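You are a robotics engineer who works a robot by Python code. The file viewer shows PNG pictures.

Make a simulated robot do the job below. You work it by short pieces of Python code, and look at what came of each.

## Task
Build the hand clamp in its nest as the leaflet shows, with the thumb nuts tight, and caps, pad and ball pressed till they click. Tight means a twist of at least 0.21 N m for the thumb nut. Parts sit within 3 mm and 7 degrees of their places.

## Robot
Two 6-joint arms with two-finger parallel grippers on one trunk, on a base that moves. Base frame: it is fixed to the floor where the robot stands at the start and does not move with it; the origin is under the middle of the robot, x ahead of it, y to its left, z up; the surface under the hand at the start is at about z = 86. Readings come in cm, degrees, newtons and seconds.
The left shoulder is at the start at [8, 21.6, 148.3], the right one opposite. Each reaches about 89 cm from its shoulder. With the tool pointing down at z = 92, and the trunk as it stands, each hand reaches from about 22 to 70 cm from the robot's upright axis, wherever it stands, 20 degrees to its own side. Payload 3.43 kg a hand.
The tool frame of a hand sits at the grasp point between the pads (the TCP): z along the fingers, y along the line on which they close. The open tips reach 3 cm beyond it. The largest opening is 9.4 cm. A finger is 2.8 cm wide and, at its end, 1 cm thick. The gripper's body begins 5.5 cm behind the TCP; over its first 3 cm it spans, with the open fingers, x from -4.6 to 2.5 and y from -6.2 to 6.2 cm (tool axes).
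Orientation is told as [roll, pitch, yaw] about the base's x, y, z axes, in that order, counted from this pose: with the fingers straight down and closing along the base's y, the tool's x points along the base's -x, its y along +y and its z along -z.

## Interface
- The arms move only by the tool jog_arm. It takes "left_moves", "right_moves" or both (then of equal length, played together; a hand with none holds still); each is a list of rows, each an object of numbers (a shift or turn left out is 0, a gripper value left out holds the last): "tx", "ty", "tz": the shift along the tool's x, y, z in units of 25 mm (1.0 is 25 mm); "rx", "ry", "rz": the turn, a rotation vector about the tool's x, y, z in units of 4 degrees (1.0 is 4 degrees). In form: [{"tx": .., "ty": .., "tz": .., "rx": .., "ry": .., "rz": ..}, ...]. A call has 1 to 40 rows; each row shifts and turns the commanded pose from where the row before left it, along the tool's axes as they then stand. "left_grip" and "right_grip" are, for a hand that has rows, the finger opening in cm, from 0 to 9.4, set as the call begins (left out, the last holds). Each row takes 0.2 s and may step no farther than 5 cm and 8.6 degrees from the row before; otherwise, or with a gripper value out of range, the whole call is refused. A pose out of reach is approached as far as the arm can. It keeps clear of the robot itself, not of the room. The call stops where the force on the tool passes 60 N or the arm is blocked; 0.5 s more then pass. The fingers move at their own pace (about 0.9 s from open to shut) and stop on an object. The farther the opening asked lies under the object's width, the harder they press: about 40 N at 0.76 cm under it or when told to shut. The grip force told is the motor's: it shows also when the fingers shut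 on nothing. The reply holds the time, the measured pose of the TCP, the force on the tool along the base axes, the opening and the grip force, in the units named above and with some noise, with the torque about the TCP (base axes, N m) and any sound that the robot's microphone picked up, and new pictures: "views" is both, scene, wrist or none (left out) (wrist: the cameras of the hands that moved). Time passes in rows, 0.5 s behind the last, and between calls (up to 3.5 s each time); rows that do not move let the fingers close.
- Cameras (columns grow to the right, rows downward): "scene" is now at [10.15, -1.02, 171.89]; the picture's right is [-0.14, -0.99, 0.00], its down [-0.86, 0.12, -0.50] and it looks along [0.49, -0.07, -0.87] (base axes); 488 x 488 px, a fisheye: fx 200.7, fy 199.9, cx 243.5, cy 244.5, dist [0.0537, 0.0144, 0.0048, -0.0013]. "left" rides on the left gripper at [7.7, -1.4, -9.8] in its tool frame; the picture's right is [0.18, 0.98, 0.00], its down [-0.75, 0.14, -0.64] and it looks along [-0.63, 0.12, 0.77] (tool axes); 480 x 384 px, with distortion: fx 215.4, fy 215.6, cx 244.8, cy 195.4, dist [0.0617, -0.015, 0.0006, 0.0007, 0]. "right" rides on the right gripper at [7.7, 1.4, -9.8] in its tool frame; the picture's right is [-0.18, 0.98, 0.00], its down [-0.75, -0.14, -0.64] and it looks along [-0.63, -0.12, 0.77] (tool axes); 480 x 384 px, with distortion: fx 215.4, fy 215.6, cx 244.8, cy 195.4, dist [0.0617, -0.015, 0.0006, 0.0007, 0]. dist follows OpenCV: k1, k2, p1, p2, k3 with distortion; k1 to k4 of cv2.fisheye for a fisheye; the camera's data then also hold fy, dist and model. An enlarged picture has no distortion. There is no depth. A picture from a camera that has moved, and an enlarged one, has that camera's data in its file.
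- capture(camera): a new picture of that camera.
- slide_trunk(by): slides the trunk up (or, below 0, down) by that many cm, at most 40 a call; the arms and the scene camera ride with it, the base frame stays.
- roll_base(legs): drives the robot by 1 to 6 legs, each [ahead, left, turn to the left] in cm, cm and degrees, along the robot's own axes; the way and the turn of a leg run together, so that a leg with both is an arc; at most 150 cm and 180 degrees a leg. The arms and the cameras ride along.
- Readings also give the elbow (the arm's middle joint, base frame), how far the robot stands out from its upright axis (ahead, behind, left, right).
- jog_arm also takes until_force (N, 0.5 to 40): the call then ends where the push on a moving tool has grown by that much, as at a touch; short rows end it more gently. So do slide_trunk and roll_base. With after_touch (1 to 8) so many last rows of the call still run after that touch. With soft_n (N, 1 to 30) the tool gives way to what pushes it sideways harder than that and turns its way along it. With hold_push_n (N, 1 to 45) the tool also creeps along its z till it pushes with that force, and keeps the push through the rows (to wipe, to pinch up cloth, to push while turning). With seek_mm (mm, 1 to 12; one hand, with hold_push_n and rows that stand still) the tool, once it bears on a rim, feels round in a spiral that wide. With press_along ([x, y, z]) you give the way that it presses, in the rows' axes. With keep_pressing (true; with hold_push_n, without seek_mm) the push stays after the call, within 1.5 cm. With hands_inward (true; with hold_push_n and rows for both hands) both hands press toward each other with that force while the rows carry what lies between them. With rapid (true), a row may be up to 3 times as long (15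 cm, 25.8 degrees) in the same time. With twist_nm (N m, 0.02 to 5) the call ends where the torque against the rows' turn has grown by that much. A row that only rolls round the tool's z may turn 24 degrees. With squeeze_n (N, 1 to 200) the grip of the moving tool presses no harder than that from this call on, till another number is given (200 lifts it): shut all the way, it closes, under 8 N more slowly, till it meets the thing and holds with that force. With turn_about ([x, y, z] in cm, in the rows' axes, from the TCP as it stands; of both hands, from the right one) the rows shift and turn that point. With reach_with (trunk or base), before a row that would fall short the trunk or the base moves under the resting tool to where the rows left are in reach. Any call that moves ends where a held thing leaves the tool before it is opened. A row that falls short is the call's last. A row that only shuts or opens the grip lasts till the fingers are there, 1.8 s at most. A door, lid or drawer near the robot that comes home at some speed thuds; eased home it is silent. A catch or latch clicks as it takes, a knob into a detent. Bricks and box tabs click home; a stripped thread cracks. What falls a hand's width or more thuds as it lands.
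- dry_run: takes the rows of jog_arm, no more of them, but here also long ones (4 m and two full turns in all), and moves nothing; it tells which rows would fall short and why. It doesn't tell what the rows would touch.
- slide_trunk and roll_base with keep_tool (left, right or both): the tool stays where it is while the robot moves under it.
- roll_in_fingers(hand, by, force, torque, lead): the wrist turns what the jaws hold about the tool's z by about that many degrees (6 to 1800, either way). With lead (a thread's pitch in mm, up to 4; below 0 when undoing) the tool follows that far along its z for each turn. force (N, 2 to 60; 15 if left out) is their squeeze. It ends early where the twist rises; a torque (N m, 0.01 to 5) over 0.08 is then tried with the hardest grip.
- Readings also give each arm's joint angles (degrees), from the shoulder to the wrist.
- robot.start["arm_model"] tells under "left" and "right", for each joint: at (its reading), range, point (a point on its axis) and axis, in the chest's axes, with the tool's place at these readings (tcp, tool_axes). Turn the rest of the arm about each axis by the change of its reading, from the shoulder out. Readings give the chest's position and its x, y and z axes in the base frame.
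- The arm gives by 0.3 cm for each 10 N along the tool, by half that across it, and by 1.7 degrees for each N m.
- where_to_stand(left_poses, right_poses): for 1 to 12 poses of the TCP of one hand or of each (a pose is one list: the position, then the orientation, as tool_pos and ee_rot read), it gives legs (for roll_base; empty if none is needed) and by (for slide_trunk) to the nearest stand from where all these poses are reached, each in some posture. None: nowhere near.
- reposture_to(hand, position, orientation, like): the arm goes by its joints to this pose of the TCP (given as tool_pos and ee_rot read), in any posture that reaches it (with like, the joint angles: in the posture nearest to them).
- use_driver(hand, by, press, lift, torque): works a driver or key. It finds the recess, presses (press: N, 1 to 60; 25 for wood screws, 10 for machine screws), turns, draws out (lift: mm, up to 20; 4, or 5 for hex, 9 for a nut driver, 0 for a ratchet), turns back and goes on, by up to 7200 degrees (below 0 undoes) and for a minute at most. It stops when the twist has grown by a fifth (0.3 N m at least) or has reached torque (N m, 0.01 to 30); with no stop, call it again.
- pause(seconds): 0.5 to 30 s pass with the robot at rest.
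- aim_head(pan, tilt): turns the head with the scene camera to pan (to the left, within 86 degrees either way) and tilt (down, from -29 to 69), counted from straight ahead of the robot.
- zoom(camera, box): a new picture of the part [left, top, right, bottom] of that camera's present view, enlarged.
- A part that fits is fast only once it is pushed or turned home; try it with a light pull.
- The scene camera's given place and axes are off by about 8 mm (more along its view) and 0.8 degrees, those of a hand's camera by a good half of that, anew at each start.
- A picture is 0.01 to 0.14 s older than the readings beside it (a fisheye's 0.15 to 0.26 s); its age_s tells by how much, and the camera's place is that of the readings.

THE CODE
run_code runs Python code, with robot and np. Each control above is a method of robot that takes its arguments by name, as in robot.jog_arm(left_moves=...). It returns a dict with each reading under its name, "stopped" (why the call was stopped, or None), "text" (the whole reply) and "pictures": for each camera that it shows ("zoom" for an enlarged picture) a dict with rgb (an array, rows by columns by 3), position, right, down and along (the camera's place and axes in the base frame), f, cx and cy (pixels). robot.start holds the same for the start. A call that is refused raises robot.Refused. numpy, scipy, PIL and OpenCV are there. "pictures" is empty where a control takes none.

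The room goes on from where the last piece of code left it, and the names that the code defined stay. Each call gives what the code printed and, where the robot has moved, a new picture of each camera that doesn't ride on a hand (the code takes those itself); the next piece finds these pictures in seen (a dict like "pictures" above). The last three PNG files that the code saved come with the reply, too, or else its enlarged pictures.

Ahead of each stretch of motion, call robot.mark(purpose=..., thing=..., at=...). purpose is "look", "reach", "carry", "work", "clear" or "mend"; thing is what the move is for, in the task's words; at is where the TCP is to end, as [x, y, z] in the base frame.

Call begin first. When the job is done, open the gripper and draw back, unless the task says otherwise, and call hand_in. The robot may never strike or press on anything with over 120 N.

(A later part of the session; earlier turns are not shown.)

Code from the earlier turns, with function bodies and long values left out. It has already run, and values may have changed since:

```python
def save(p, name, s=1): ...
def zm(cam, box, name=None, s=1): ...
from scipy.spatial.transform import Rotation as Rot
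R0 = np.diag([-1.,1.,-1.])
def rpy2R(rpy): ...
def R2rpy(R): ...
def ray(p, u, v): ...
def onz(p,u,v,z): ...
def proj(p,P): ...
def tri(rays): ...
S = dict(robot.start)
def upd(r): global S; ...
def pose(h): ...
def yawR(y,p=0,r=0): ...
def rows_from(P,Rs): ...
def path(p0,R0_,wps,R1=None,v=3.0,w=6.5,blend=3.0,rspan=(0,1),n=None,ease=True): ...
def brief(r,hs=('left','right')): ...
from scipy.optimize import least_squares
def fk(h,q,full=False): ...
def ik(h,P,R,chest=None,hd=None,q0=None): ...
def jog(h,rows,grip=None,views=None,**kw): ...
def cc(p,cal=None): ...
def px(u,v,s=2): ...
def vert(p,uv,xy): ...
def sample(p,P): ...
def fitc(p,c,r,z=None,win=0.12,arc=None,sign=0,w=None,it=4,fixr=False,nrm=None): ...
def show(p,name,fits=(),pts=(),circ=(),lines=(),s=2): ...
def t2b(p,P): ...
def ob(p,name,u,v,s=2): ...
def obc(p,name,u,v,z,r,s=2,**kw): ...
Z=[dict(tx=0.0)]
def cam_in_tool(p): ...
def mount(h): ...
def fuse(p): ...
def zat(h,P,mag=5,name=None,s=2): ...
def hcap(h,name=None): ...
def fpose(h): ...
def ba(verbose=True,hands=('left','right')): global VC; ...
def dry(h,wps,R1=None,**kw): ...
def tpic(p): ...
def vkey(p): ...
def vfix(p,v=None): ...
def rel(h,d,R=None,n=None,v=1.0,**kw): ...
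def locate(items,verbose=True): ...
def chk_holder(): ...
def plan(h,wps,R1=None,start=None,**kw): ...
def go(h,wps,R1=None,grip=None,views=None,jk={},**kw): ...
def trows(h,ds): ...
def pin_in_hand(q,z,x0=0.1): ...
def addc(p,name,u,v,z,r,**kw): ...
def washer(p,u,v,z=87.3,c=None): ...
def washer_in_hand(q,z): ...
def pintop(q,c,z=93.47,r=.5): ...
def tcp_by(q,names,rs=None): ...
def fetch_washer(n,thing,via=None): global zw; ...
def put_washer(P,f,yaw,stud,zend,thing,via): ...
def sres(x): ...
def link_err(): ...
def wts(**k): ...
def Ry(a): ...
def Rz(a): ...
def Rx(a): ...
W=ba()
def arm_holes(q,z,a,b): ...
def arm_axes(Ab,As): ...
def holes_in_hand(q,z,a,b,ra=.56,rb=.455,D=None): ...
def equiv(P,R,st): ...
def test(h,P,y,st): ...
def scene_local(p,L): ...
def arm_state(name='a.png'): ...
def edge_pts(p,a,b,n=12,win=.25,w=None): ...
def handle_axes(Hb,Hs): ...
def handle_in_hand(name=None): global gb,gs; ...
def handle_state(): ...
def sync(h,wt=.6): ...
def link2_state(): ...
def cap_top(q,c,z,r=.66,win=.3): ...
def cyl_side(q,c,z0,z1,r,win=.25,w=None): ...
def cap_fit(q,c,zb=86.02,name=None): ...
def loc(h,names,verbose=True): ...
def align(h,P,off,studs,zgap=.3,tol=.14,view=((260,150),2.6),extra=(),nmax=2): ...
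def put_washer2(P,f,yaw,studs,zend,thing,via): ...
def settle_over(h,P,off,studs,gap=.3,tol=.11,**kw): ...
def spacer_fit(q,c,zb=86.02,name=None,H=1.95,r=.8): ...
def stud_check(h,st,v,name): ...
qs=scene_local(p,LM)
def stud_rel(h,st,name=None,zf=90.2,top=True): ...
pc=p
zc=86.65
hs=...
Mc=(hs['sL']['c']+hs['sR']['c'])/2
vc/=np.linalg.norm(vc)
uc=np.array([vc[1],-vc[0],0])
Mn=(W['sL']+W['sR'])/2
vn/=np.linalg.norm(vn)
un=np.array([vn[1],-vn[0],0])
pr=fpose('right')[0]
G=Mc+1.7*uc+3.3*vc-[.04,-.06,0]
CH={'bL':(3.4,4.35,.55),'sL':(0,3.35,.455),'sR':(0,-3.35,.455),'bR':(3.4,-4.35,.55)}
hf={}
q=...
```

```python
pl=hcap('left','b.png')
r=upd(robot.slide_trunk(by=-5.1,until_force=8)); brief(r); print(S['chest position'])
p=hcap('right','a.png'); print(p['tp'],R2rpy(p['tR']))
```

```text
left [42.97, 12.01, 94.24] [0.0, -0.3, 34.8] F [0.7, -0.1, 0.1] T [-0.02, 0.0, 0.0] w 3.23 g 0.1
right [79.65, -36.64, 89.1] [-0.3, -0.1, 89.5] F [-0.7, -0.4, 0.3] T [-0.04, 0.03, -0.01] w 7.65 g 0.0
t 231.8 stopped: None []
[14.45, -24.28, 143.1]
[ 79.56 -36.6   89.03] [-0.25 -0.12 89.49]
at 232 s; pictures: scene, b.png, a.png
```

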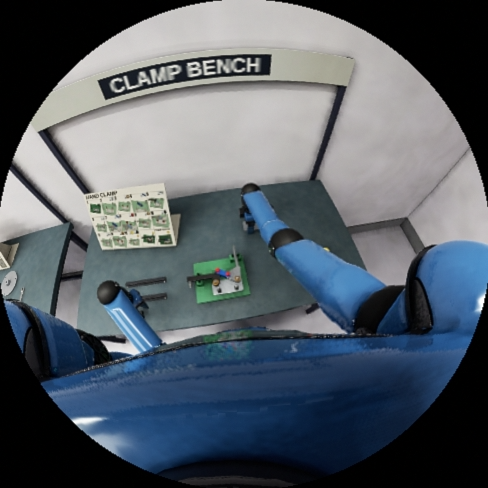

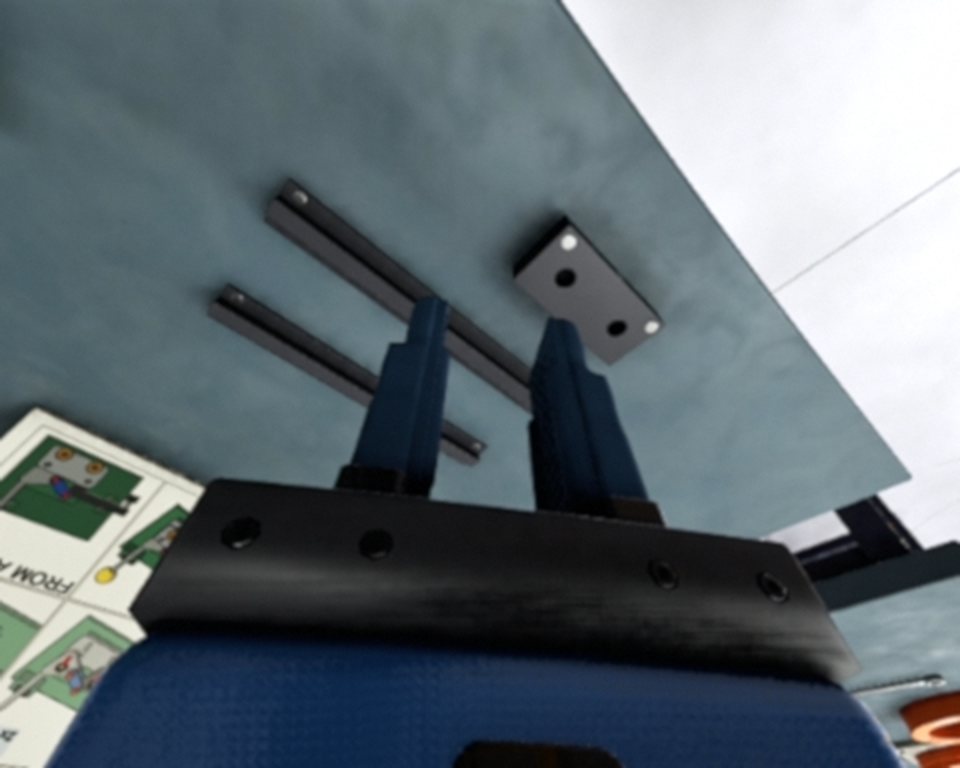

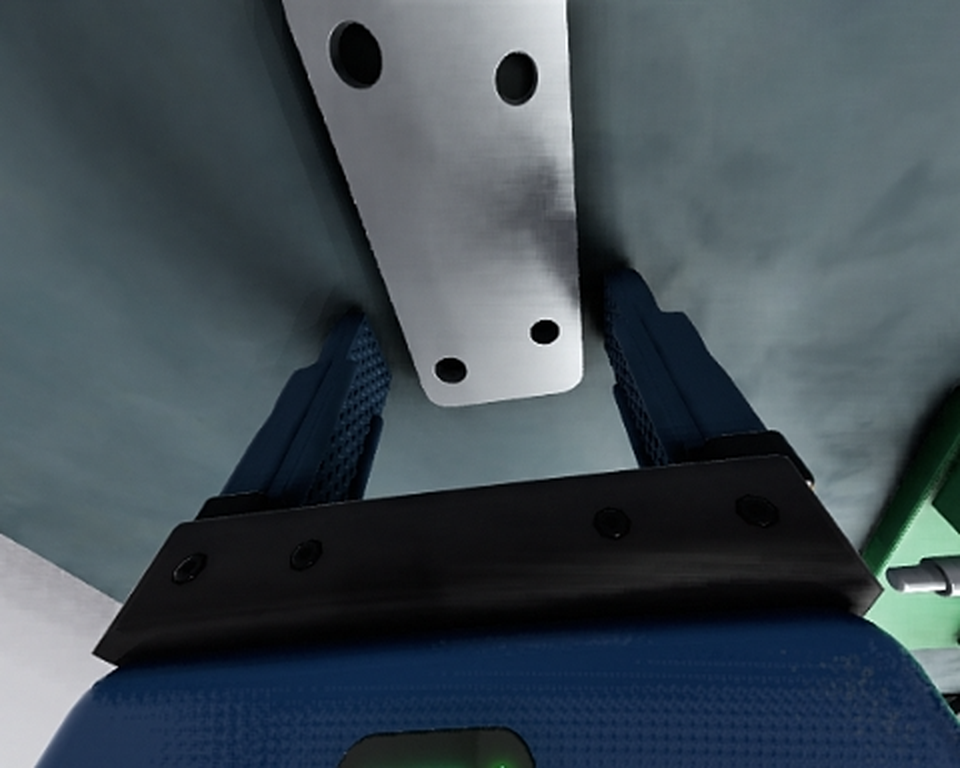

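```python
rodB=zat('right',(458,289),6,'b.png')
r=jog('right',Z,grip=0,squeeze_n=45)
def cover_in_hand(x0=None,name=None,z0=-2.38):
    # hand frame (axes as at rpy 0): plate's u axis = -y, v axis = +x for a yaw of +90
    obs=[];fs=[]
    for n,(a,b,r_) in CH.items():
        P=np.array([b-3.2,-(a-1.7),z0]) if x0 is None else x0[n]
        ref=tpic(hcap('right')); uv=proj(cc(ref),P)[0]
        t=tpic(zat('right',tuple(uv),4)); f=fitc(t,P,r_+.02,win=.25,it=2); f=fitc(t,f['c'],r_+.02,win=.05)
        obs.append((n,t,f)); fs.append(f)
    B=np.array([[CH[n][1],-CH[n][0],0] for n in CH])
    def res(x):
        Pw=Rot.from_rotvec(x[3:],degrees=True).apply(B)+x[:3]; o=[]
        for (n,t,f),P in zip(obs,Pw):
            a,d=ray(cc(t),*f['uv']); o+=list(np.cross(P-a,d)/.01)
        return np.r_[o,x[3]/1.0,x[4]/3]
    s=least_squares(res,[-3.2,1.7,z0,0,0,0]); Pw=Rot.from_rotvec(s.x[3:],degrees=True).apply(B)+s.x[:3]
    print('cover in hand',s.x.round(2),'res',(np.abs(s.fun[:-2]).max()*.01).round(3),[round(f['r'],3) for f in fs])
    if name: show(ref,name,fs)
    return dict(zip(CH,Pw)),s.x
ch0,x0=cover_in_hand(name='a.png'); print(ch0)
```

```text
right [79.53, -36.52, 89.11] [-0.2, -0.2, 89.5] F [-1.0, 0.3, -0.7] T [0.01, 0.02, 0.0] w 5.77 g 39.4
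t 233.8 stopped: None ["right joints allow a turn about the tool's z of: [250.0, -90.0]"]
cover in hand [-3.34  1.72 -2.33  0.08  0.34 -0.39] res 0.001 [np.float64(0.572), np.float64(0.481), np.float64(0.486), np.float64(0.559)]
{'bL': array([ 0.99, -1.7 , -2.36]), 'sL': array([ 0.01,  1.7 , -2.35]), 'sR': array([-6.69,  1.75, -2.31]), 'bR': array([-7.71, -1.65, -2.31])}
at 234 s; pictures: scene, b.png, a.png
```

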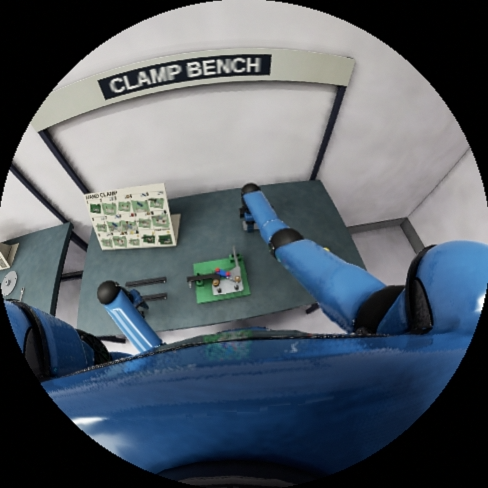

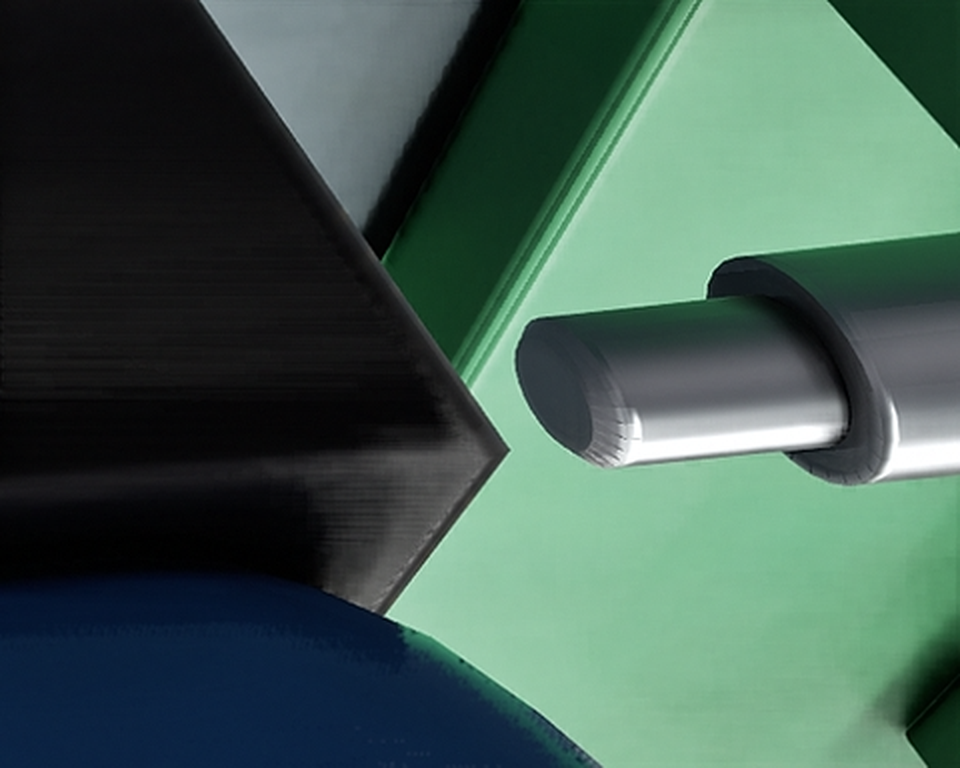

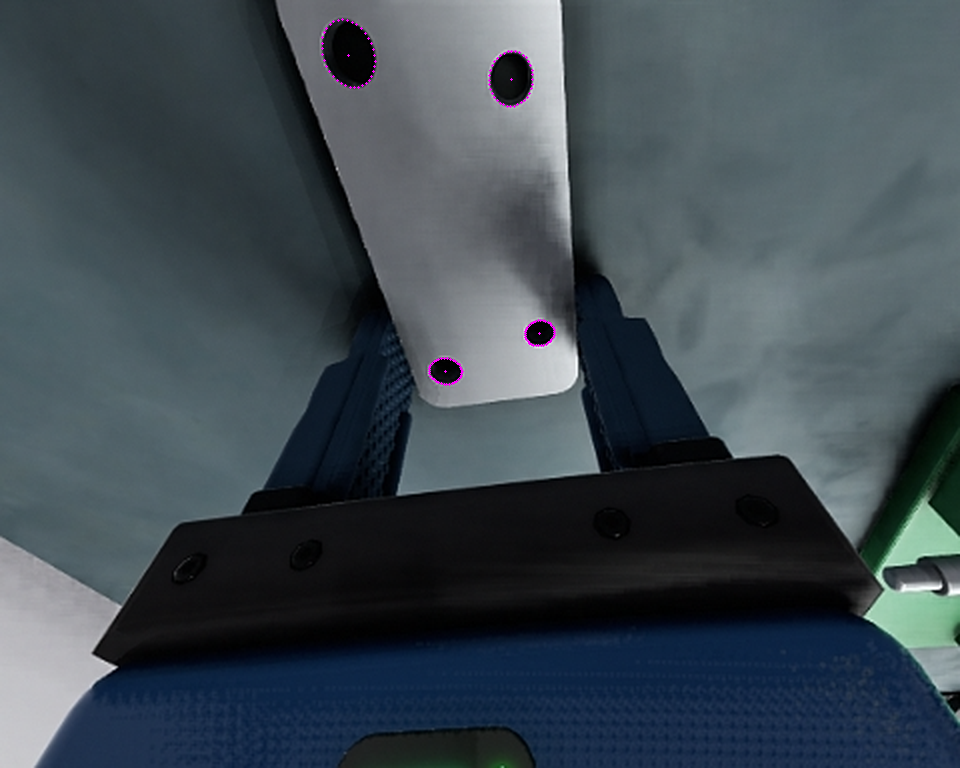

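```python
robot.mark(purpose='carry',thing='cover plate',at=[49.3,-19.75,95.3])
r=upd(robot.slide_trunk(by=5.1)); brief(r); print(S['chest position'])
ch1,x1=cover_in_hand(ch0,name='a.png'); print(ch1)
```

```text
left [42.98, 11.94, 99.18] [0.1, -0.2, 34.8] F [0.1, -0.4, -0.2] T [-0.02, 0.0, -0.02] w 3.23 g 0.1
right [79.6, -36.56, 94.35] [-0.1, -0.2, 89.5] F [0.4, 0.6, -1.3] T [0.05, 0.01, -0.01] w 5.77 g 39.6
t 235.0 stopped: None []
[14.38, -24.2, 148.24]
cover in hand [-3.34  1.72 -2.34 -0.01  0.4  -0.36] res 0.004 [np.float64(0.573), np.float64(0.484), np.float64(0.484), np.float64(0.559)]
{'bL': array([ 0.99, -1.7 , -2.37]), 'sL': array([ 0.01,  1.7 , -2.36]), 'sR': array([-6.68,  1.75, -2.32]), 'bR': array([-7.71, -1.65, -2.31])}
at 235 s; pictures: scene, a.png
```

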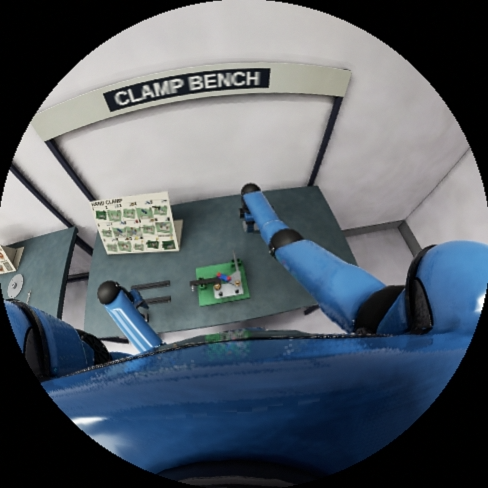

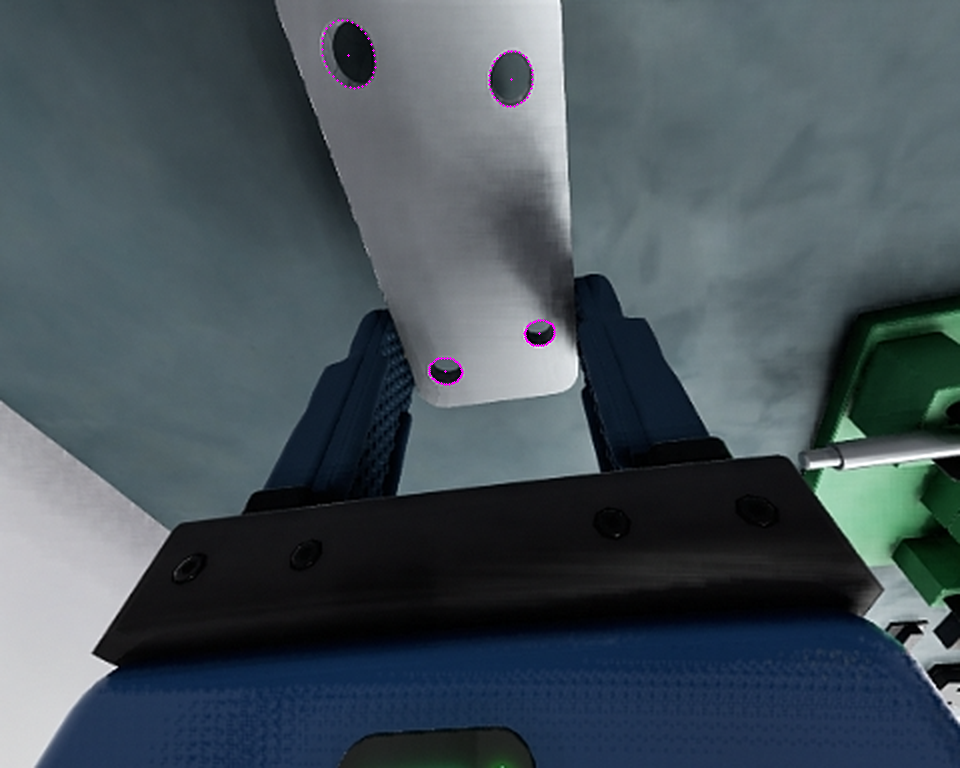

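```python
sync('right'); pr=fpose('right')[0]
R1=yawR(92.95); offM=(ch1['sL']+ch1['sR'])/2; offM[2]=-3.1
tgt=Mn+[0,0,1.0]-R1@R0@offM; print(tgt)
go('right',[[75.5,-34.3,99.0],tgt],R1,start=pr,v=3.0,blend=3)
p=hcap('right'); print(p['tp'],R2rpy(p['tR']))
show(p,'a.png',circ=[(W['sL'],.3),(W['sR'],.3)],pts=[W['pa1'],W['pa2'],W['pb1'],W['pb2']])
zat('right',np.array(W['sR'])+[1.5,-.4,1],3,'b.png');
zat('scene',[52,-22,94],9,'c.png');
```

```text
[ 49.31 -19.75  98.95]
right [49.24, -19.8, 98.87] [0.0, 0.2, 92.9] F [-0.6, 0.0, -2.1] T [0.03, -0.01, -0.03] w 5.77 g 39.9
t 238.9 stopped: None ["right joints allow a turn about the tool's z of: [220.0, -120.0]"]
[ 49.18 -19.69  98.92] [ 0.05  0.12 92.89]
at 239 s; pictures: scene, a.png, b.png, c.png
```

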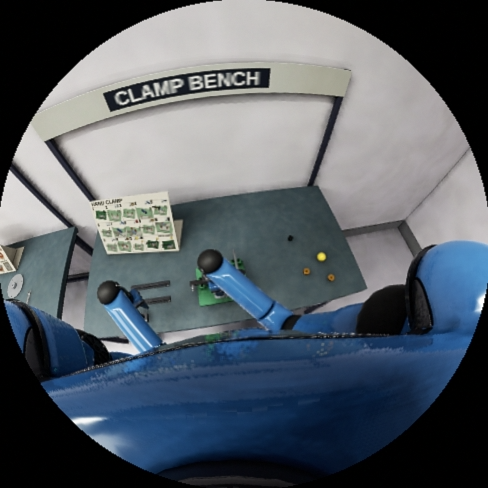

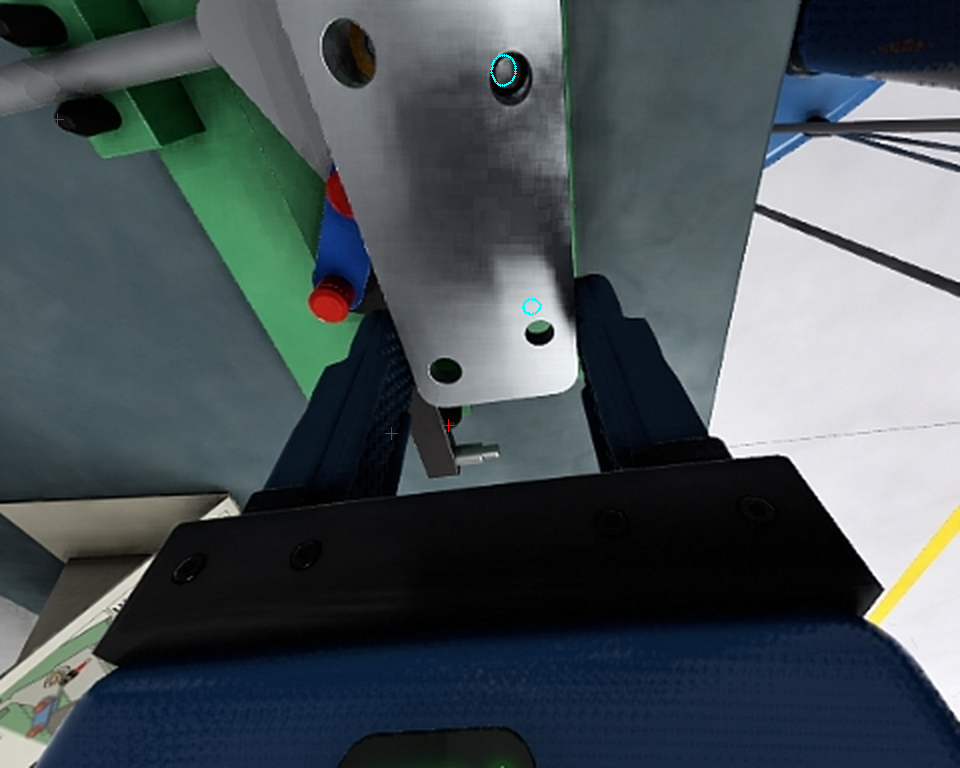

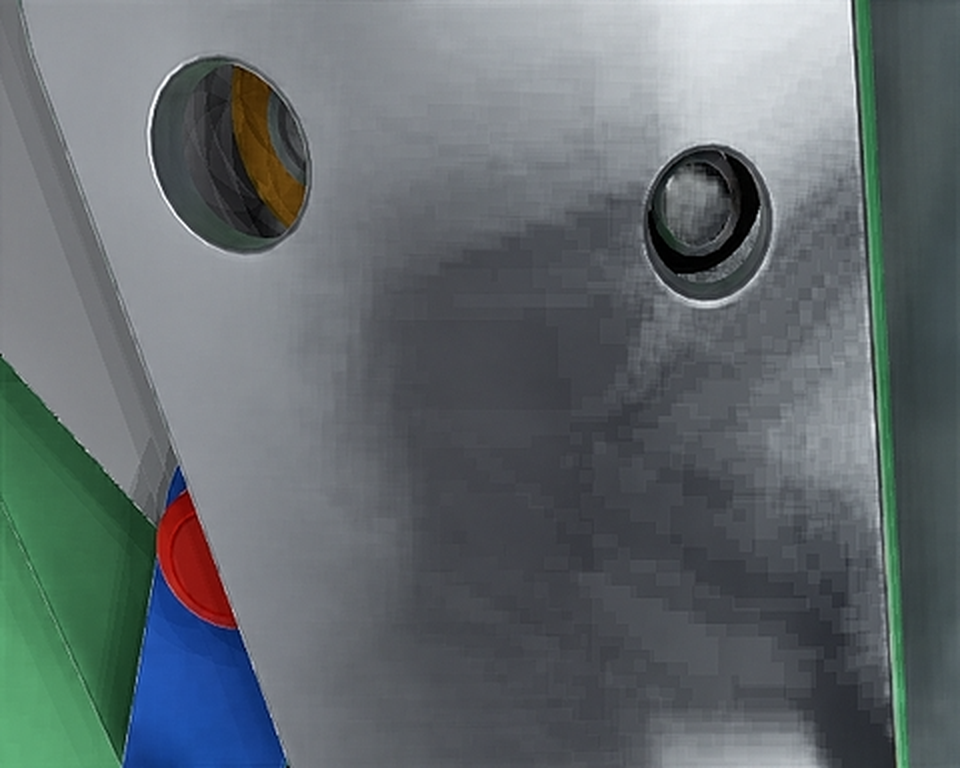

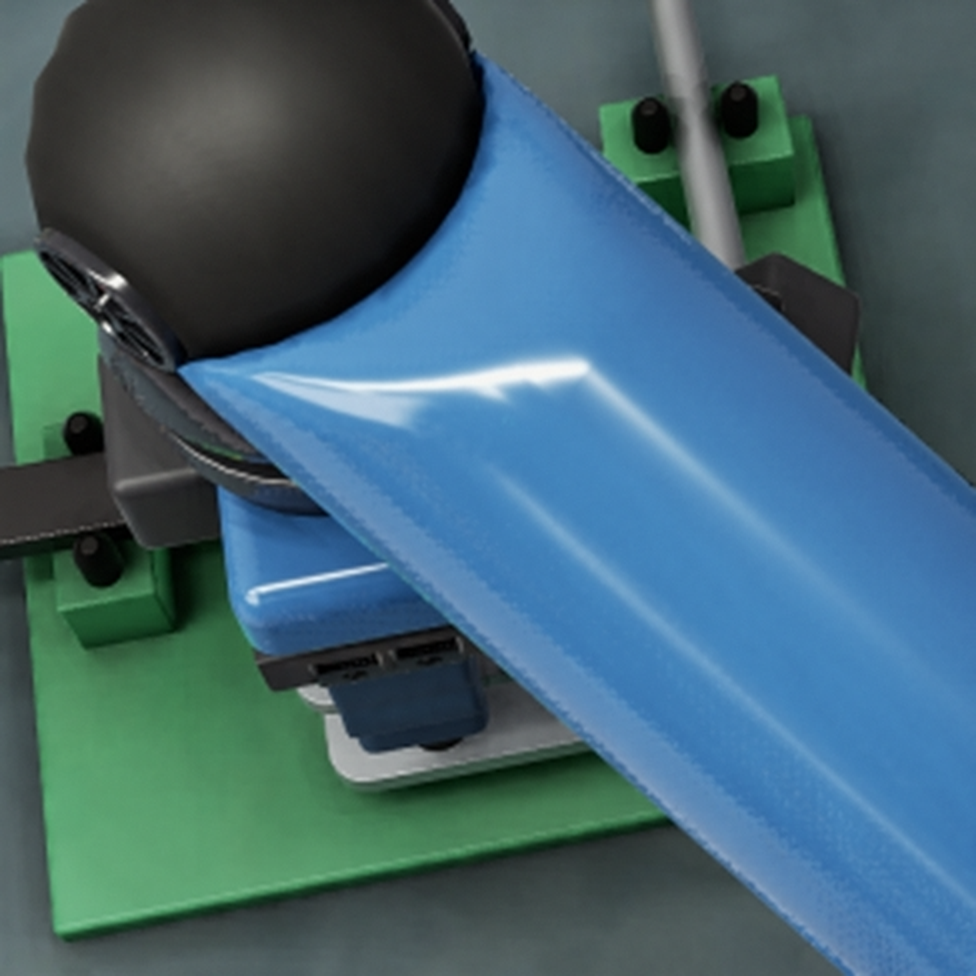

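```python
def cover_d(name=None):
    q=zat('right',W['sR'],6)
    f=fitc(q,W['sR'],.3,win=.12,fixr=True,it=2); f=fitc(q,f['c'],.3,win=.04,fixr=True)
    Hw={n:q['tp']+q['tR']@R0@P for n,P in ch1.items()}
    g=fitc(q,Hw['sR'],.484,win=.08,fixr=True)
    d=f['c']-g['c']; print('stud',f['c'],round(f['rms'],3),'hole',g['c'],round(g['rms'],3),Hw['sR'],'d',d,'yaw',np.degrees(np.arctan2(*(Hw['sL']-Hw['sR'])[1::-1])).round(2))
    if name: show(q,name,[f,g])
    return d,q
d,q=cover_d('a.png')
spA=zat('right',(236,226),6); show(spA,'b.png',pts=[W['pa1'],W['pa2']])
```

```text
stud [ 47.83 -26.56  94.87] 0.011 hole [ 47.77 -26.46  96.62] 0.002 [ 47.78 -26.46  96.62] d [ 0.05 -0.1  -1.75] yaw 92.54
at 239 s; pictures: a.png, b.png
```

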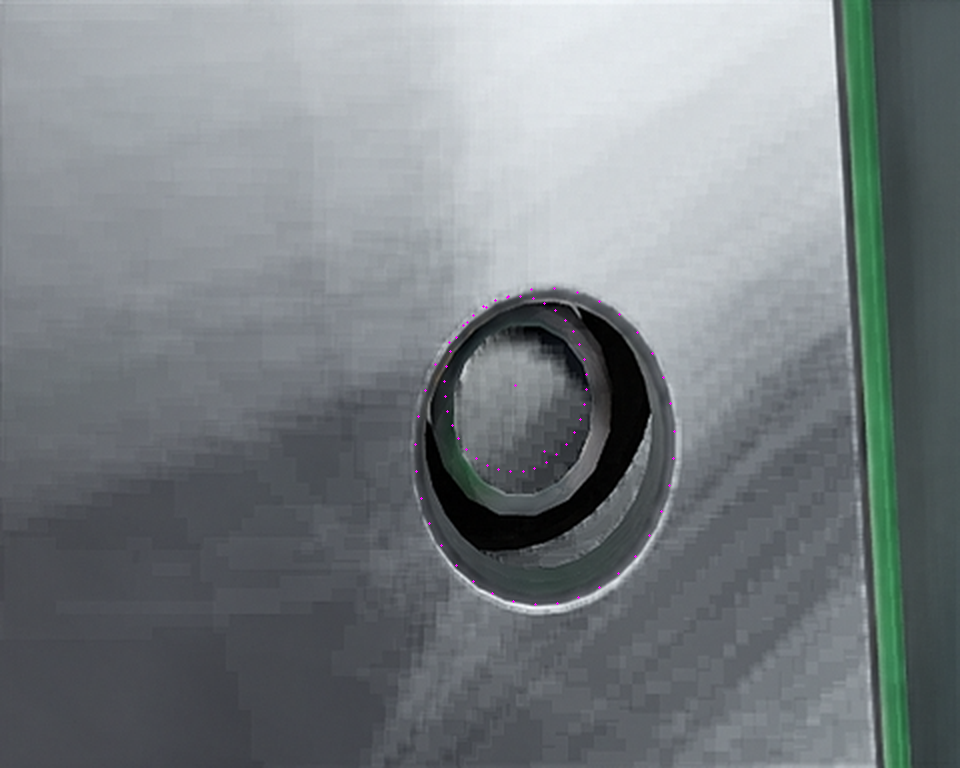

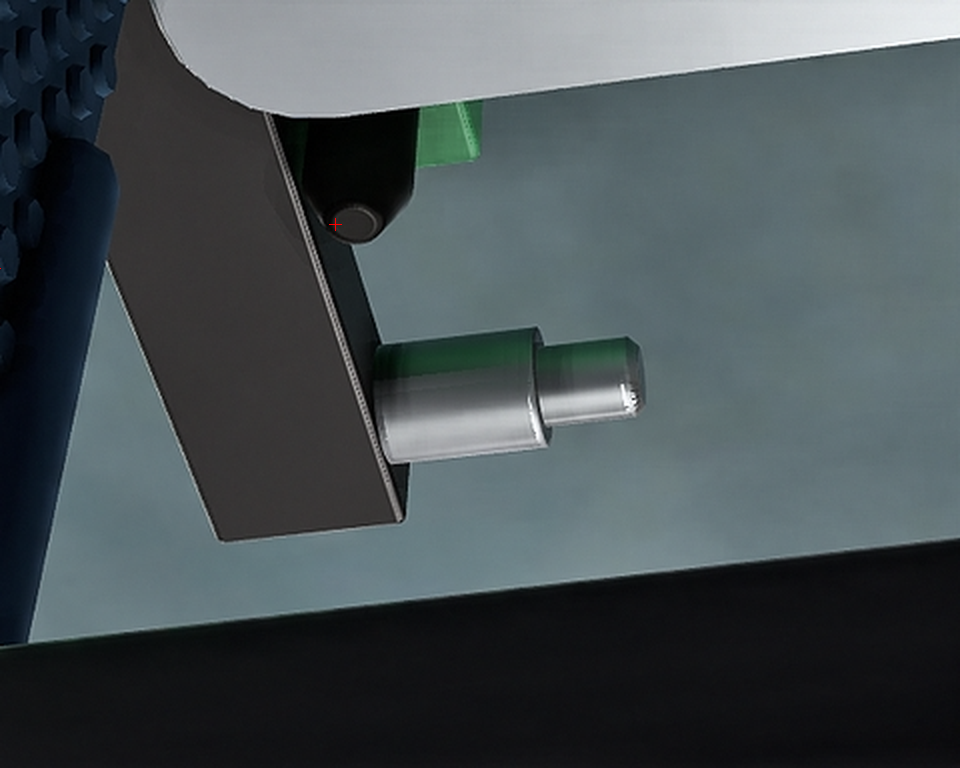

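```python
s_=onz(cc(q),*px(521,410),94.87); p_=onz(cc(spA),*px(355,222),W['pa1'][2])
print(s_,p_,W['sR'],W['pa1'])
ang=lambda a:np.degrees(np.arctan2(a[1],a[0]))
print(ang(p_-s_),ang(W['pa1']-W['sR']),np.linalg.norm((p_-s_)[:2]),np.linalg.norm((W['pa1']-W['sR'])[:2]))
Hw={n:q['tp']+q['tR']@R0@P for n,P in ch1.items()}; print(s_-Hw['sR'])
```

```text
[ 47.81 -26.48  94.87] [ 52.14 -12.14  92.43] [ 47.9  -26.53  94.87] [ 52.31 -12.13  92.43]
73.21267243168954 72.96298080236933 14.979846226827412 15.057879843688676
[ 0.04 -0.02 -1.75]
at 239 s; pictures: none, as the robot has not moved
```

```python
jog('right',trows('right',[[.015,-.01,-.35]]*2))
q=zat('right',W['sR'],6); Hw={n:q['tp']+q['tR']@R0@P for n,P in ch1.items()}
f=fitc(q,s_,.3,win=.05,fixr=True,it=2); print(f['c'],f['rms'],Hw['sR'],f['c']-Hw['sR'],ang(Hw['sL']-Hw['sR']))
show(q,'a.png',[f],circ=[(np.r_[Hw['sR'][:2],94.87],.3)]);
```

```text
right [49.24, -19.59, 98.15] [0.0, 0.2, 92.9] F [0.3, 0.1, -1.8] T [0.07, 0.01, 0.02] w 5.77 g 40.0
t 239.7 stopped: None ["right joints allow a turn about the tool's z of: [220.0, -120.0]"]
[ 47.81 -26.53  94.87] 0.02567400165323666 [ 47.84 -26.38  95.86] [-0.02 -0.15 -0.99] 92.58922772522756
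at 240 s; pictures: scene, a.png
```

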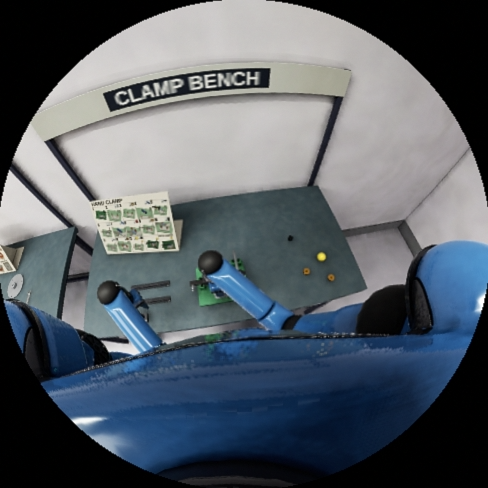

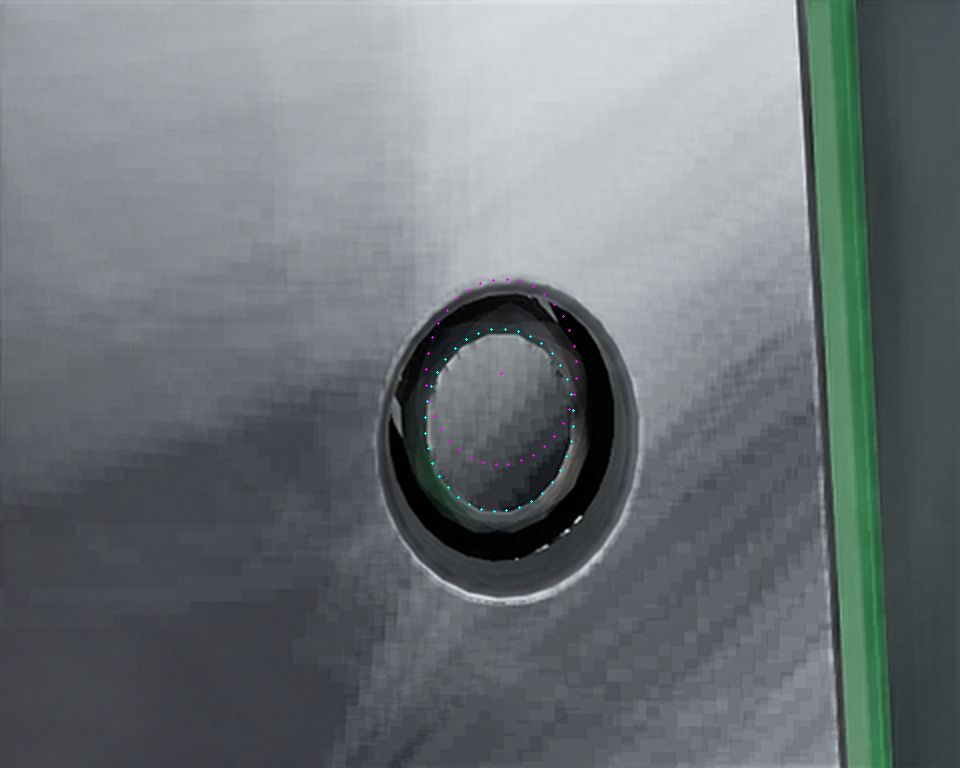

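```python
r=jog('right',trows('right',[[0,0,-.25]]*2+[[0,0,-.3]]*8+[[0,0,-.2]]),until_force=8)
p=hcap('right','a.png'); print(p['tp'],R2rpy(p['tR']))
```

```text
right [49.27, -19.81, 96.28] [0.1, 0.1, 92.9] F [0.3, 2.2, -0.3] T [0.11, 0.03, -0.06] w 5.77 g 39.8
t 242.2 stopped: stopped in row 10 (right hand): the force on the tool changed by as much as was asked; the commanded pose now lies on the row's line, as far along as the tool got ["right joints allow a turn about the tool's z of: [220.0, -120.0]", "stopped in row 10 (right hand): the force on the tool changed by as much as was asked; the commanded pose now lies on the row's line, as far along as the tool got"]
[ 49.21 -19.78  96.21] [ 0.18  0.04 92.88]
at 242 s; pictures: scene, a.png
```

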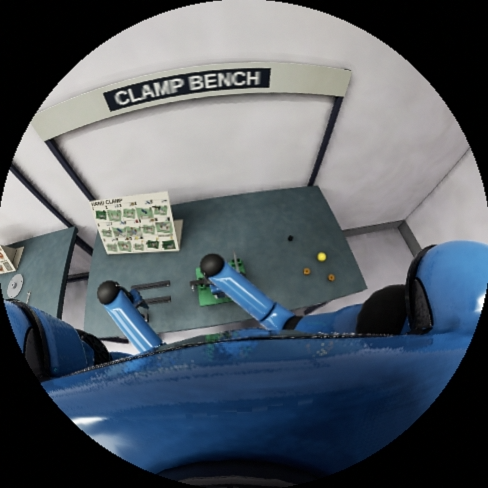

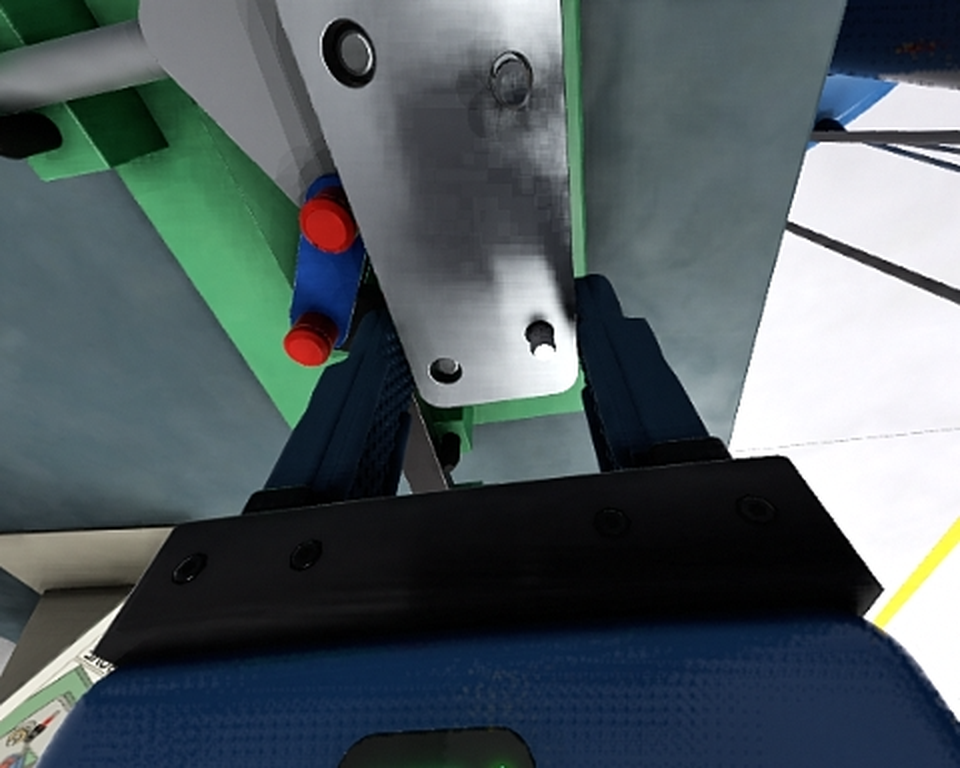

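```python
r=jog('right',trows('right',[[0,.06,-.03],[0,0,-.2],[0,0,-.25],[0,0,-.25],[0,0,-.2],[0,0,-.15],[0,0,-.15]]),until_force=9)
p=hcap('right','a.png'); print(p['tp'],R2rpy(p['tR']))
```

```text
right [49.26, -19.81, 96.28] [0.1, 0.2, 92.9] F [0.7, 0.2, 0.8] T [0.08, 0.02, 0.02] w 5.77 g 39.7
t 243.6 stopped: stopped in row 4 (right hand): the force on the tool changed by as much as was asked; the commanded pose now lies on the row's line, as far along as the tool got ["right joints allow a turn about the tool's z of: [220.0, -120.0]", "stopped in row 4 (right hand): the force on the tool changed by as much as was asked; the commanded pose now lies on the row's line, as far along as the tool got"]
[ 49.2  -19.78  96.21] [ 0.19  0.13 92.9 ]
at 244 s; pictures: scene, a.png
```

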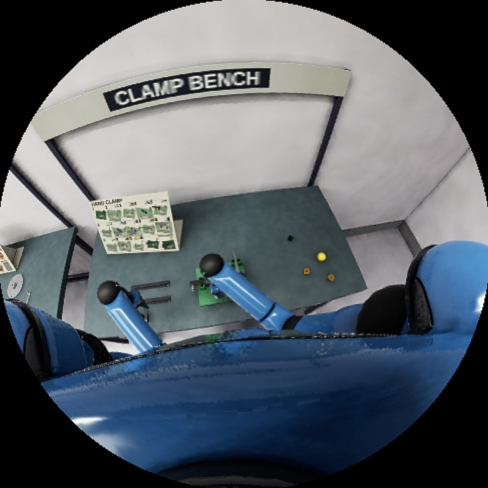

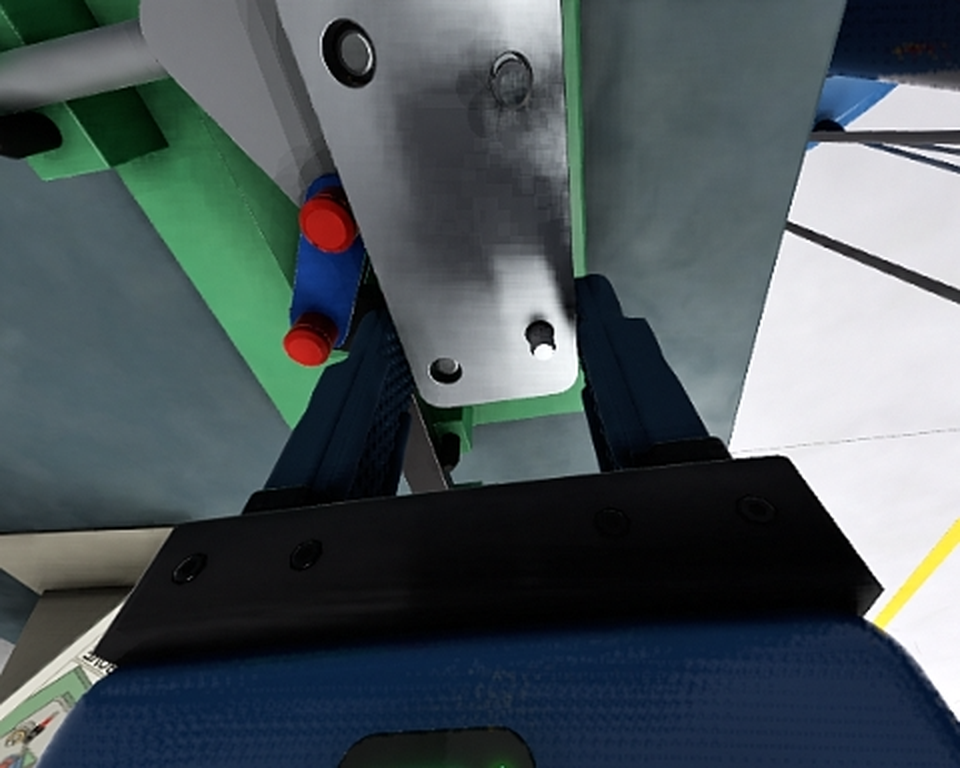

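```python
r=upd(robot.pause(seconds=0.6)); print(r['text'][:900])
qa=zat('right',(247,175),6); qb=zat('right',(215,40),4)
Hw={n:qa['tp']+qa['tR']@R0@P for n,P in ch1.items()}; print(Hw)
cs=[(np.r_[Hw['sL'][:2],94.85],.3),(np.r_[Hw['sR'][:2],94.85],.3),(np.r_[Hw['bL'][:2],93.42],.3),(np.r_[Hw['bR'][:2],93.42],.3)]
show(qa,'a.png',circ=cs); show(qb,'b.png',circ=cs);
```

```text
time_s: 244.2
left_tool_pos: [42.88, 11.91, 99.34]
left_ee_rot: [0.0, -0.3, 34.8]
left_contact_force: [0.3, 0.7, -0.1]
left_mean force: [-0.12, 0.25, -0.02]
left_torque: [0.0, -0.01, -0.03]
left_width: 3.23
left_gripper_force: 0.1
left_joint angles: [35.2, -15.1, 0.0, 125.4, 0.1, -109.9, -0.5]
left_elbow: [17.44, -6.0, 112.26]
right_tool_pos: [49.26, -19.81, 96.28]
right_ee_rot: [0.1, 0.2, 92.9]
right_contact_force: [0.5, 0.2, 0.3]
right_mean force: [0.31, -0.29, 0.8]
right_torque: [0.06, 0.03, 0.0]
right_width: 5.77
right_gripper_force: 39.6
right_joint angles: [-43.7, 3.4, 0.0, 101.2, 0.1, -104.7, -49.0]
right_elbow: [26.31, -41.76, 112.21]
trunk travel left (down, up): [-81.4, 2.6]
robot x, y, heading: [14.23, -24.04, 0.1]
stands out: [40.5, 38.8, 41.5, 35.0]
chest position: [14.33, -24.34, 148.28]
chest axes: [[1.0, 0.003, 0.0], [-0.003, 1.0, 0.0], [0.0, 0.0, 1.0]]
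head pan, tilt: [-
{'bL': array([ 50.84, -18.7 ,  93.84]), 'sL': array([ 47.49, -19.85,  93.86]), 'sR': array([ 47.79, -26.55,  93.92]), 'bR': array([ 51.23, -27.39,  93.92])}
at 244 s; pictures: scene, a.png, b.png
```

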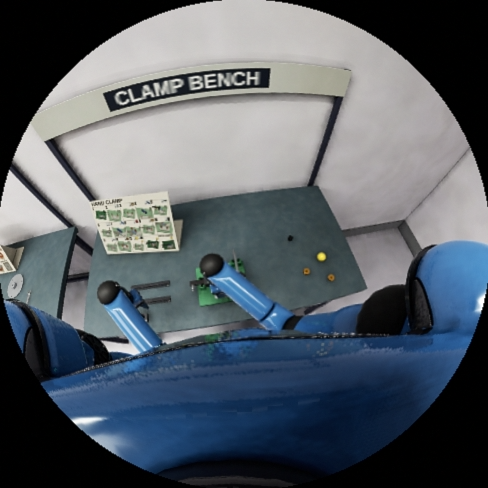

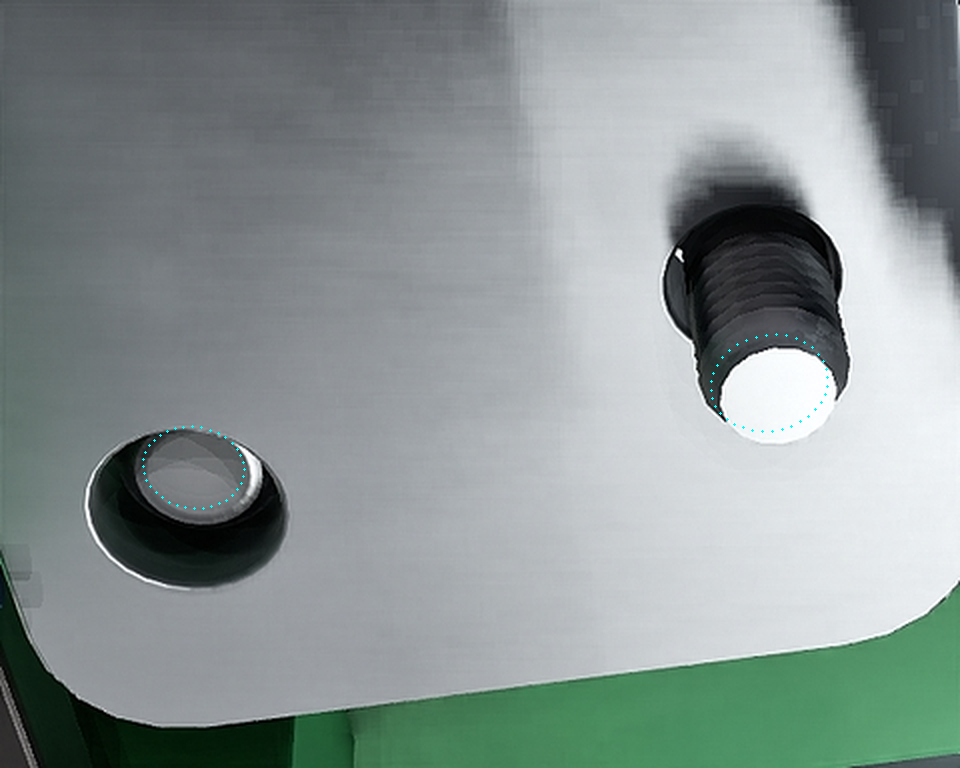

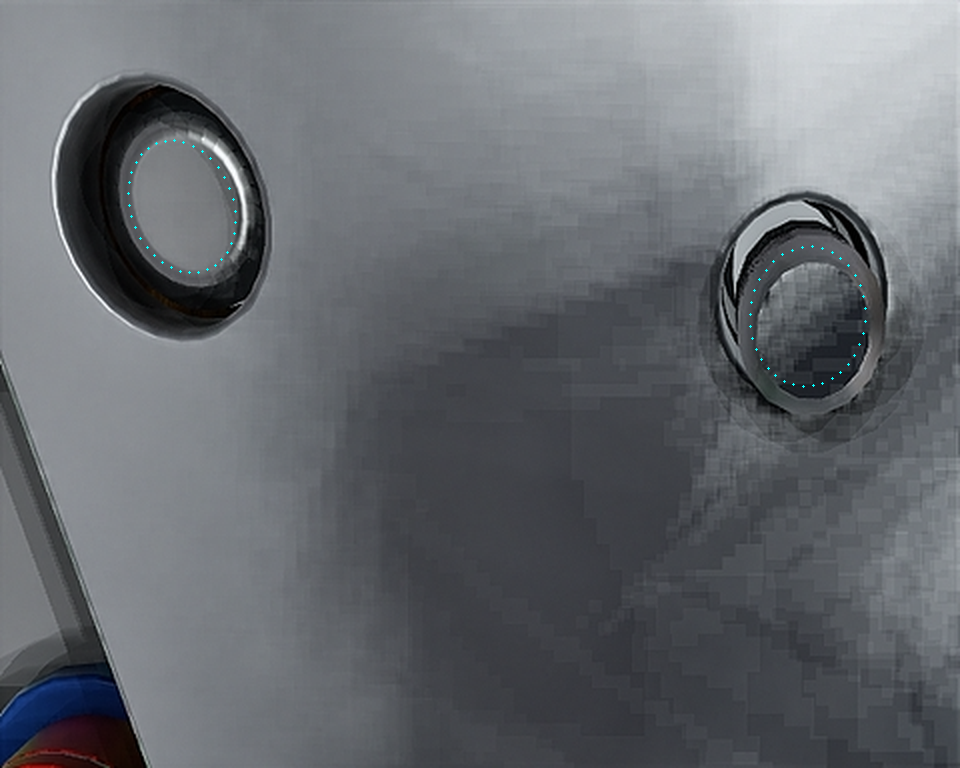

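```python
r=jog('right',trows('right',[[-.03,.08,.08],[0,0,-.1],[0,0,-.2],[0,0,-.25],[0,0,-.25],[0,0,-.2],[0,0,-.15],[0,0,-.15]]),until_force=9)
p=hcap('right','a.png'); print(p['tp'],R2rpy(p['tR']))
```

```text
right [49.35, -19.72, 95.36] [0.1, 0.0, 92.8] F [0.2, -0.6, 5.2] T [0.03, 0.08, -0.01] w 5.77 g 39.9
t 246.0 stopped: None ["right joints allow a turn about the tool's z of: [220.0, -120.0]"]
[ 49.27 -19.72  95.29] [ 0.22  0.09 92.85]
at 246 s; pictures: scene, a.png
```

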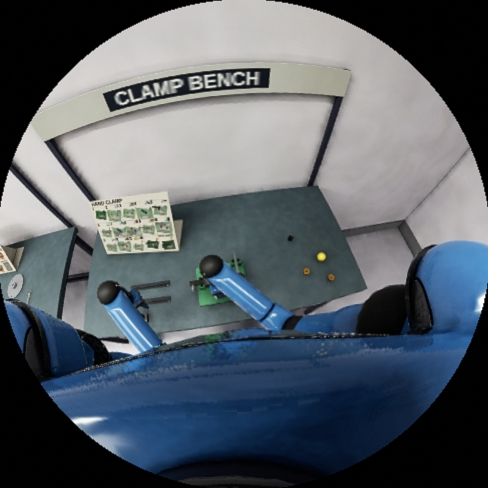

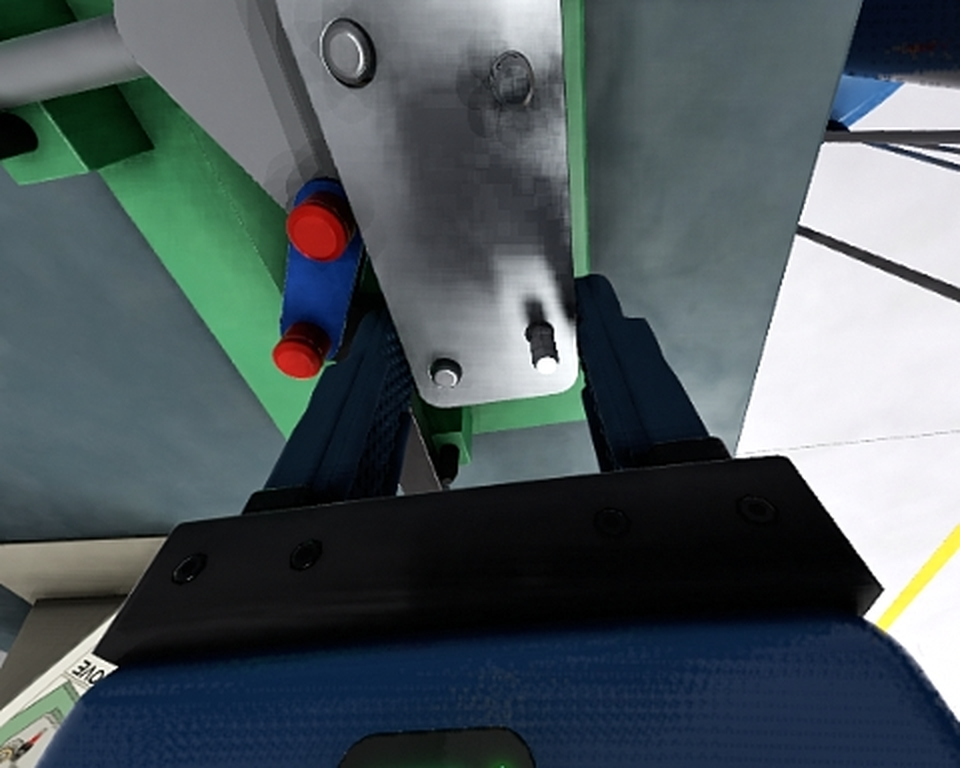

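```python
robot.mark(purpose='clear',thing='cover plate',at=[49.3,-19.7,99.3])
jog('right',Z,grip=6.7)
sync('right'); pr=fpose('right')[0]
n1=np.array(W['nut1'])[:2]
robot.mark(purpose='reach',thing='thumb nut',at=[float(n1[0]),float(n1[1]),89.65])
go('right',[pr+[0,0,4.6],np.r_[n1*.8+pr[:2]*.2,99.3],np.r_[n1,92.6]],yawR(93),start=pr,blend=1.6,v=3.2)
q=zat('right',np.r_[n1,87],4,'a.png'); print(fpose('right')[0],S['right_joint angles'])
zat('scene',[54,-22,91],9,'b.png');
```

```text
right [49.36, -19.71, 95.36] [0.0, 0.0, 92.8] F [0.6, -1.3, -0.2] T [-0.02, 0.01, -0.02] w 6.64 g 0.0
t 247.4 stopped: None ["right joints allow a turn about the tool's z of: [220.0, -120.0]"]
right [53.63, -59.67, 92.16] [-0.2, -0.2, 93.0] F [0.4, -0.1, 0.5] T [0.03, 0.0, 0.01] w 6.64 g 0.1
t 251.8 stopped: None ["right joints allow a turn about the tool's z of: [290.0, -50.0]"]
[ 53.45 -59.68  92.12] [24.4, -2.7, 0.0, 100.8, 0.2, -97.9, -117.1]
at 252 s; pictures: scene, a.png, b.png
```

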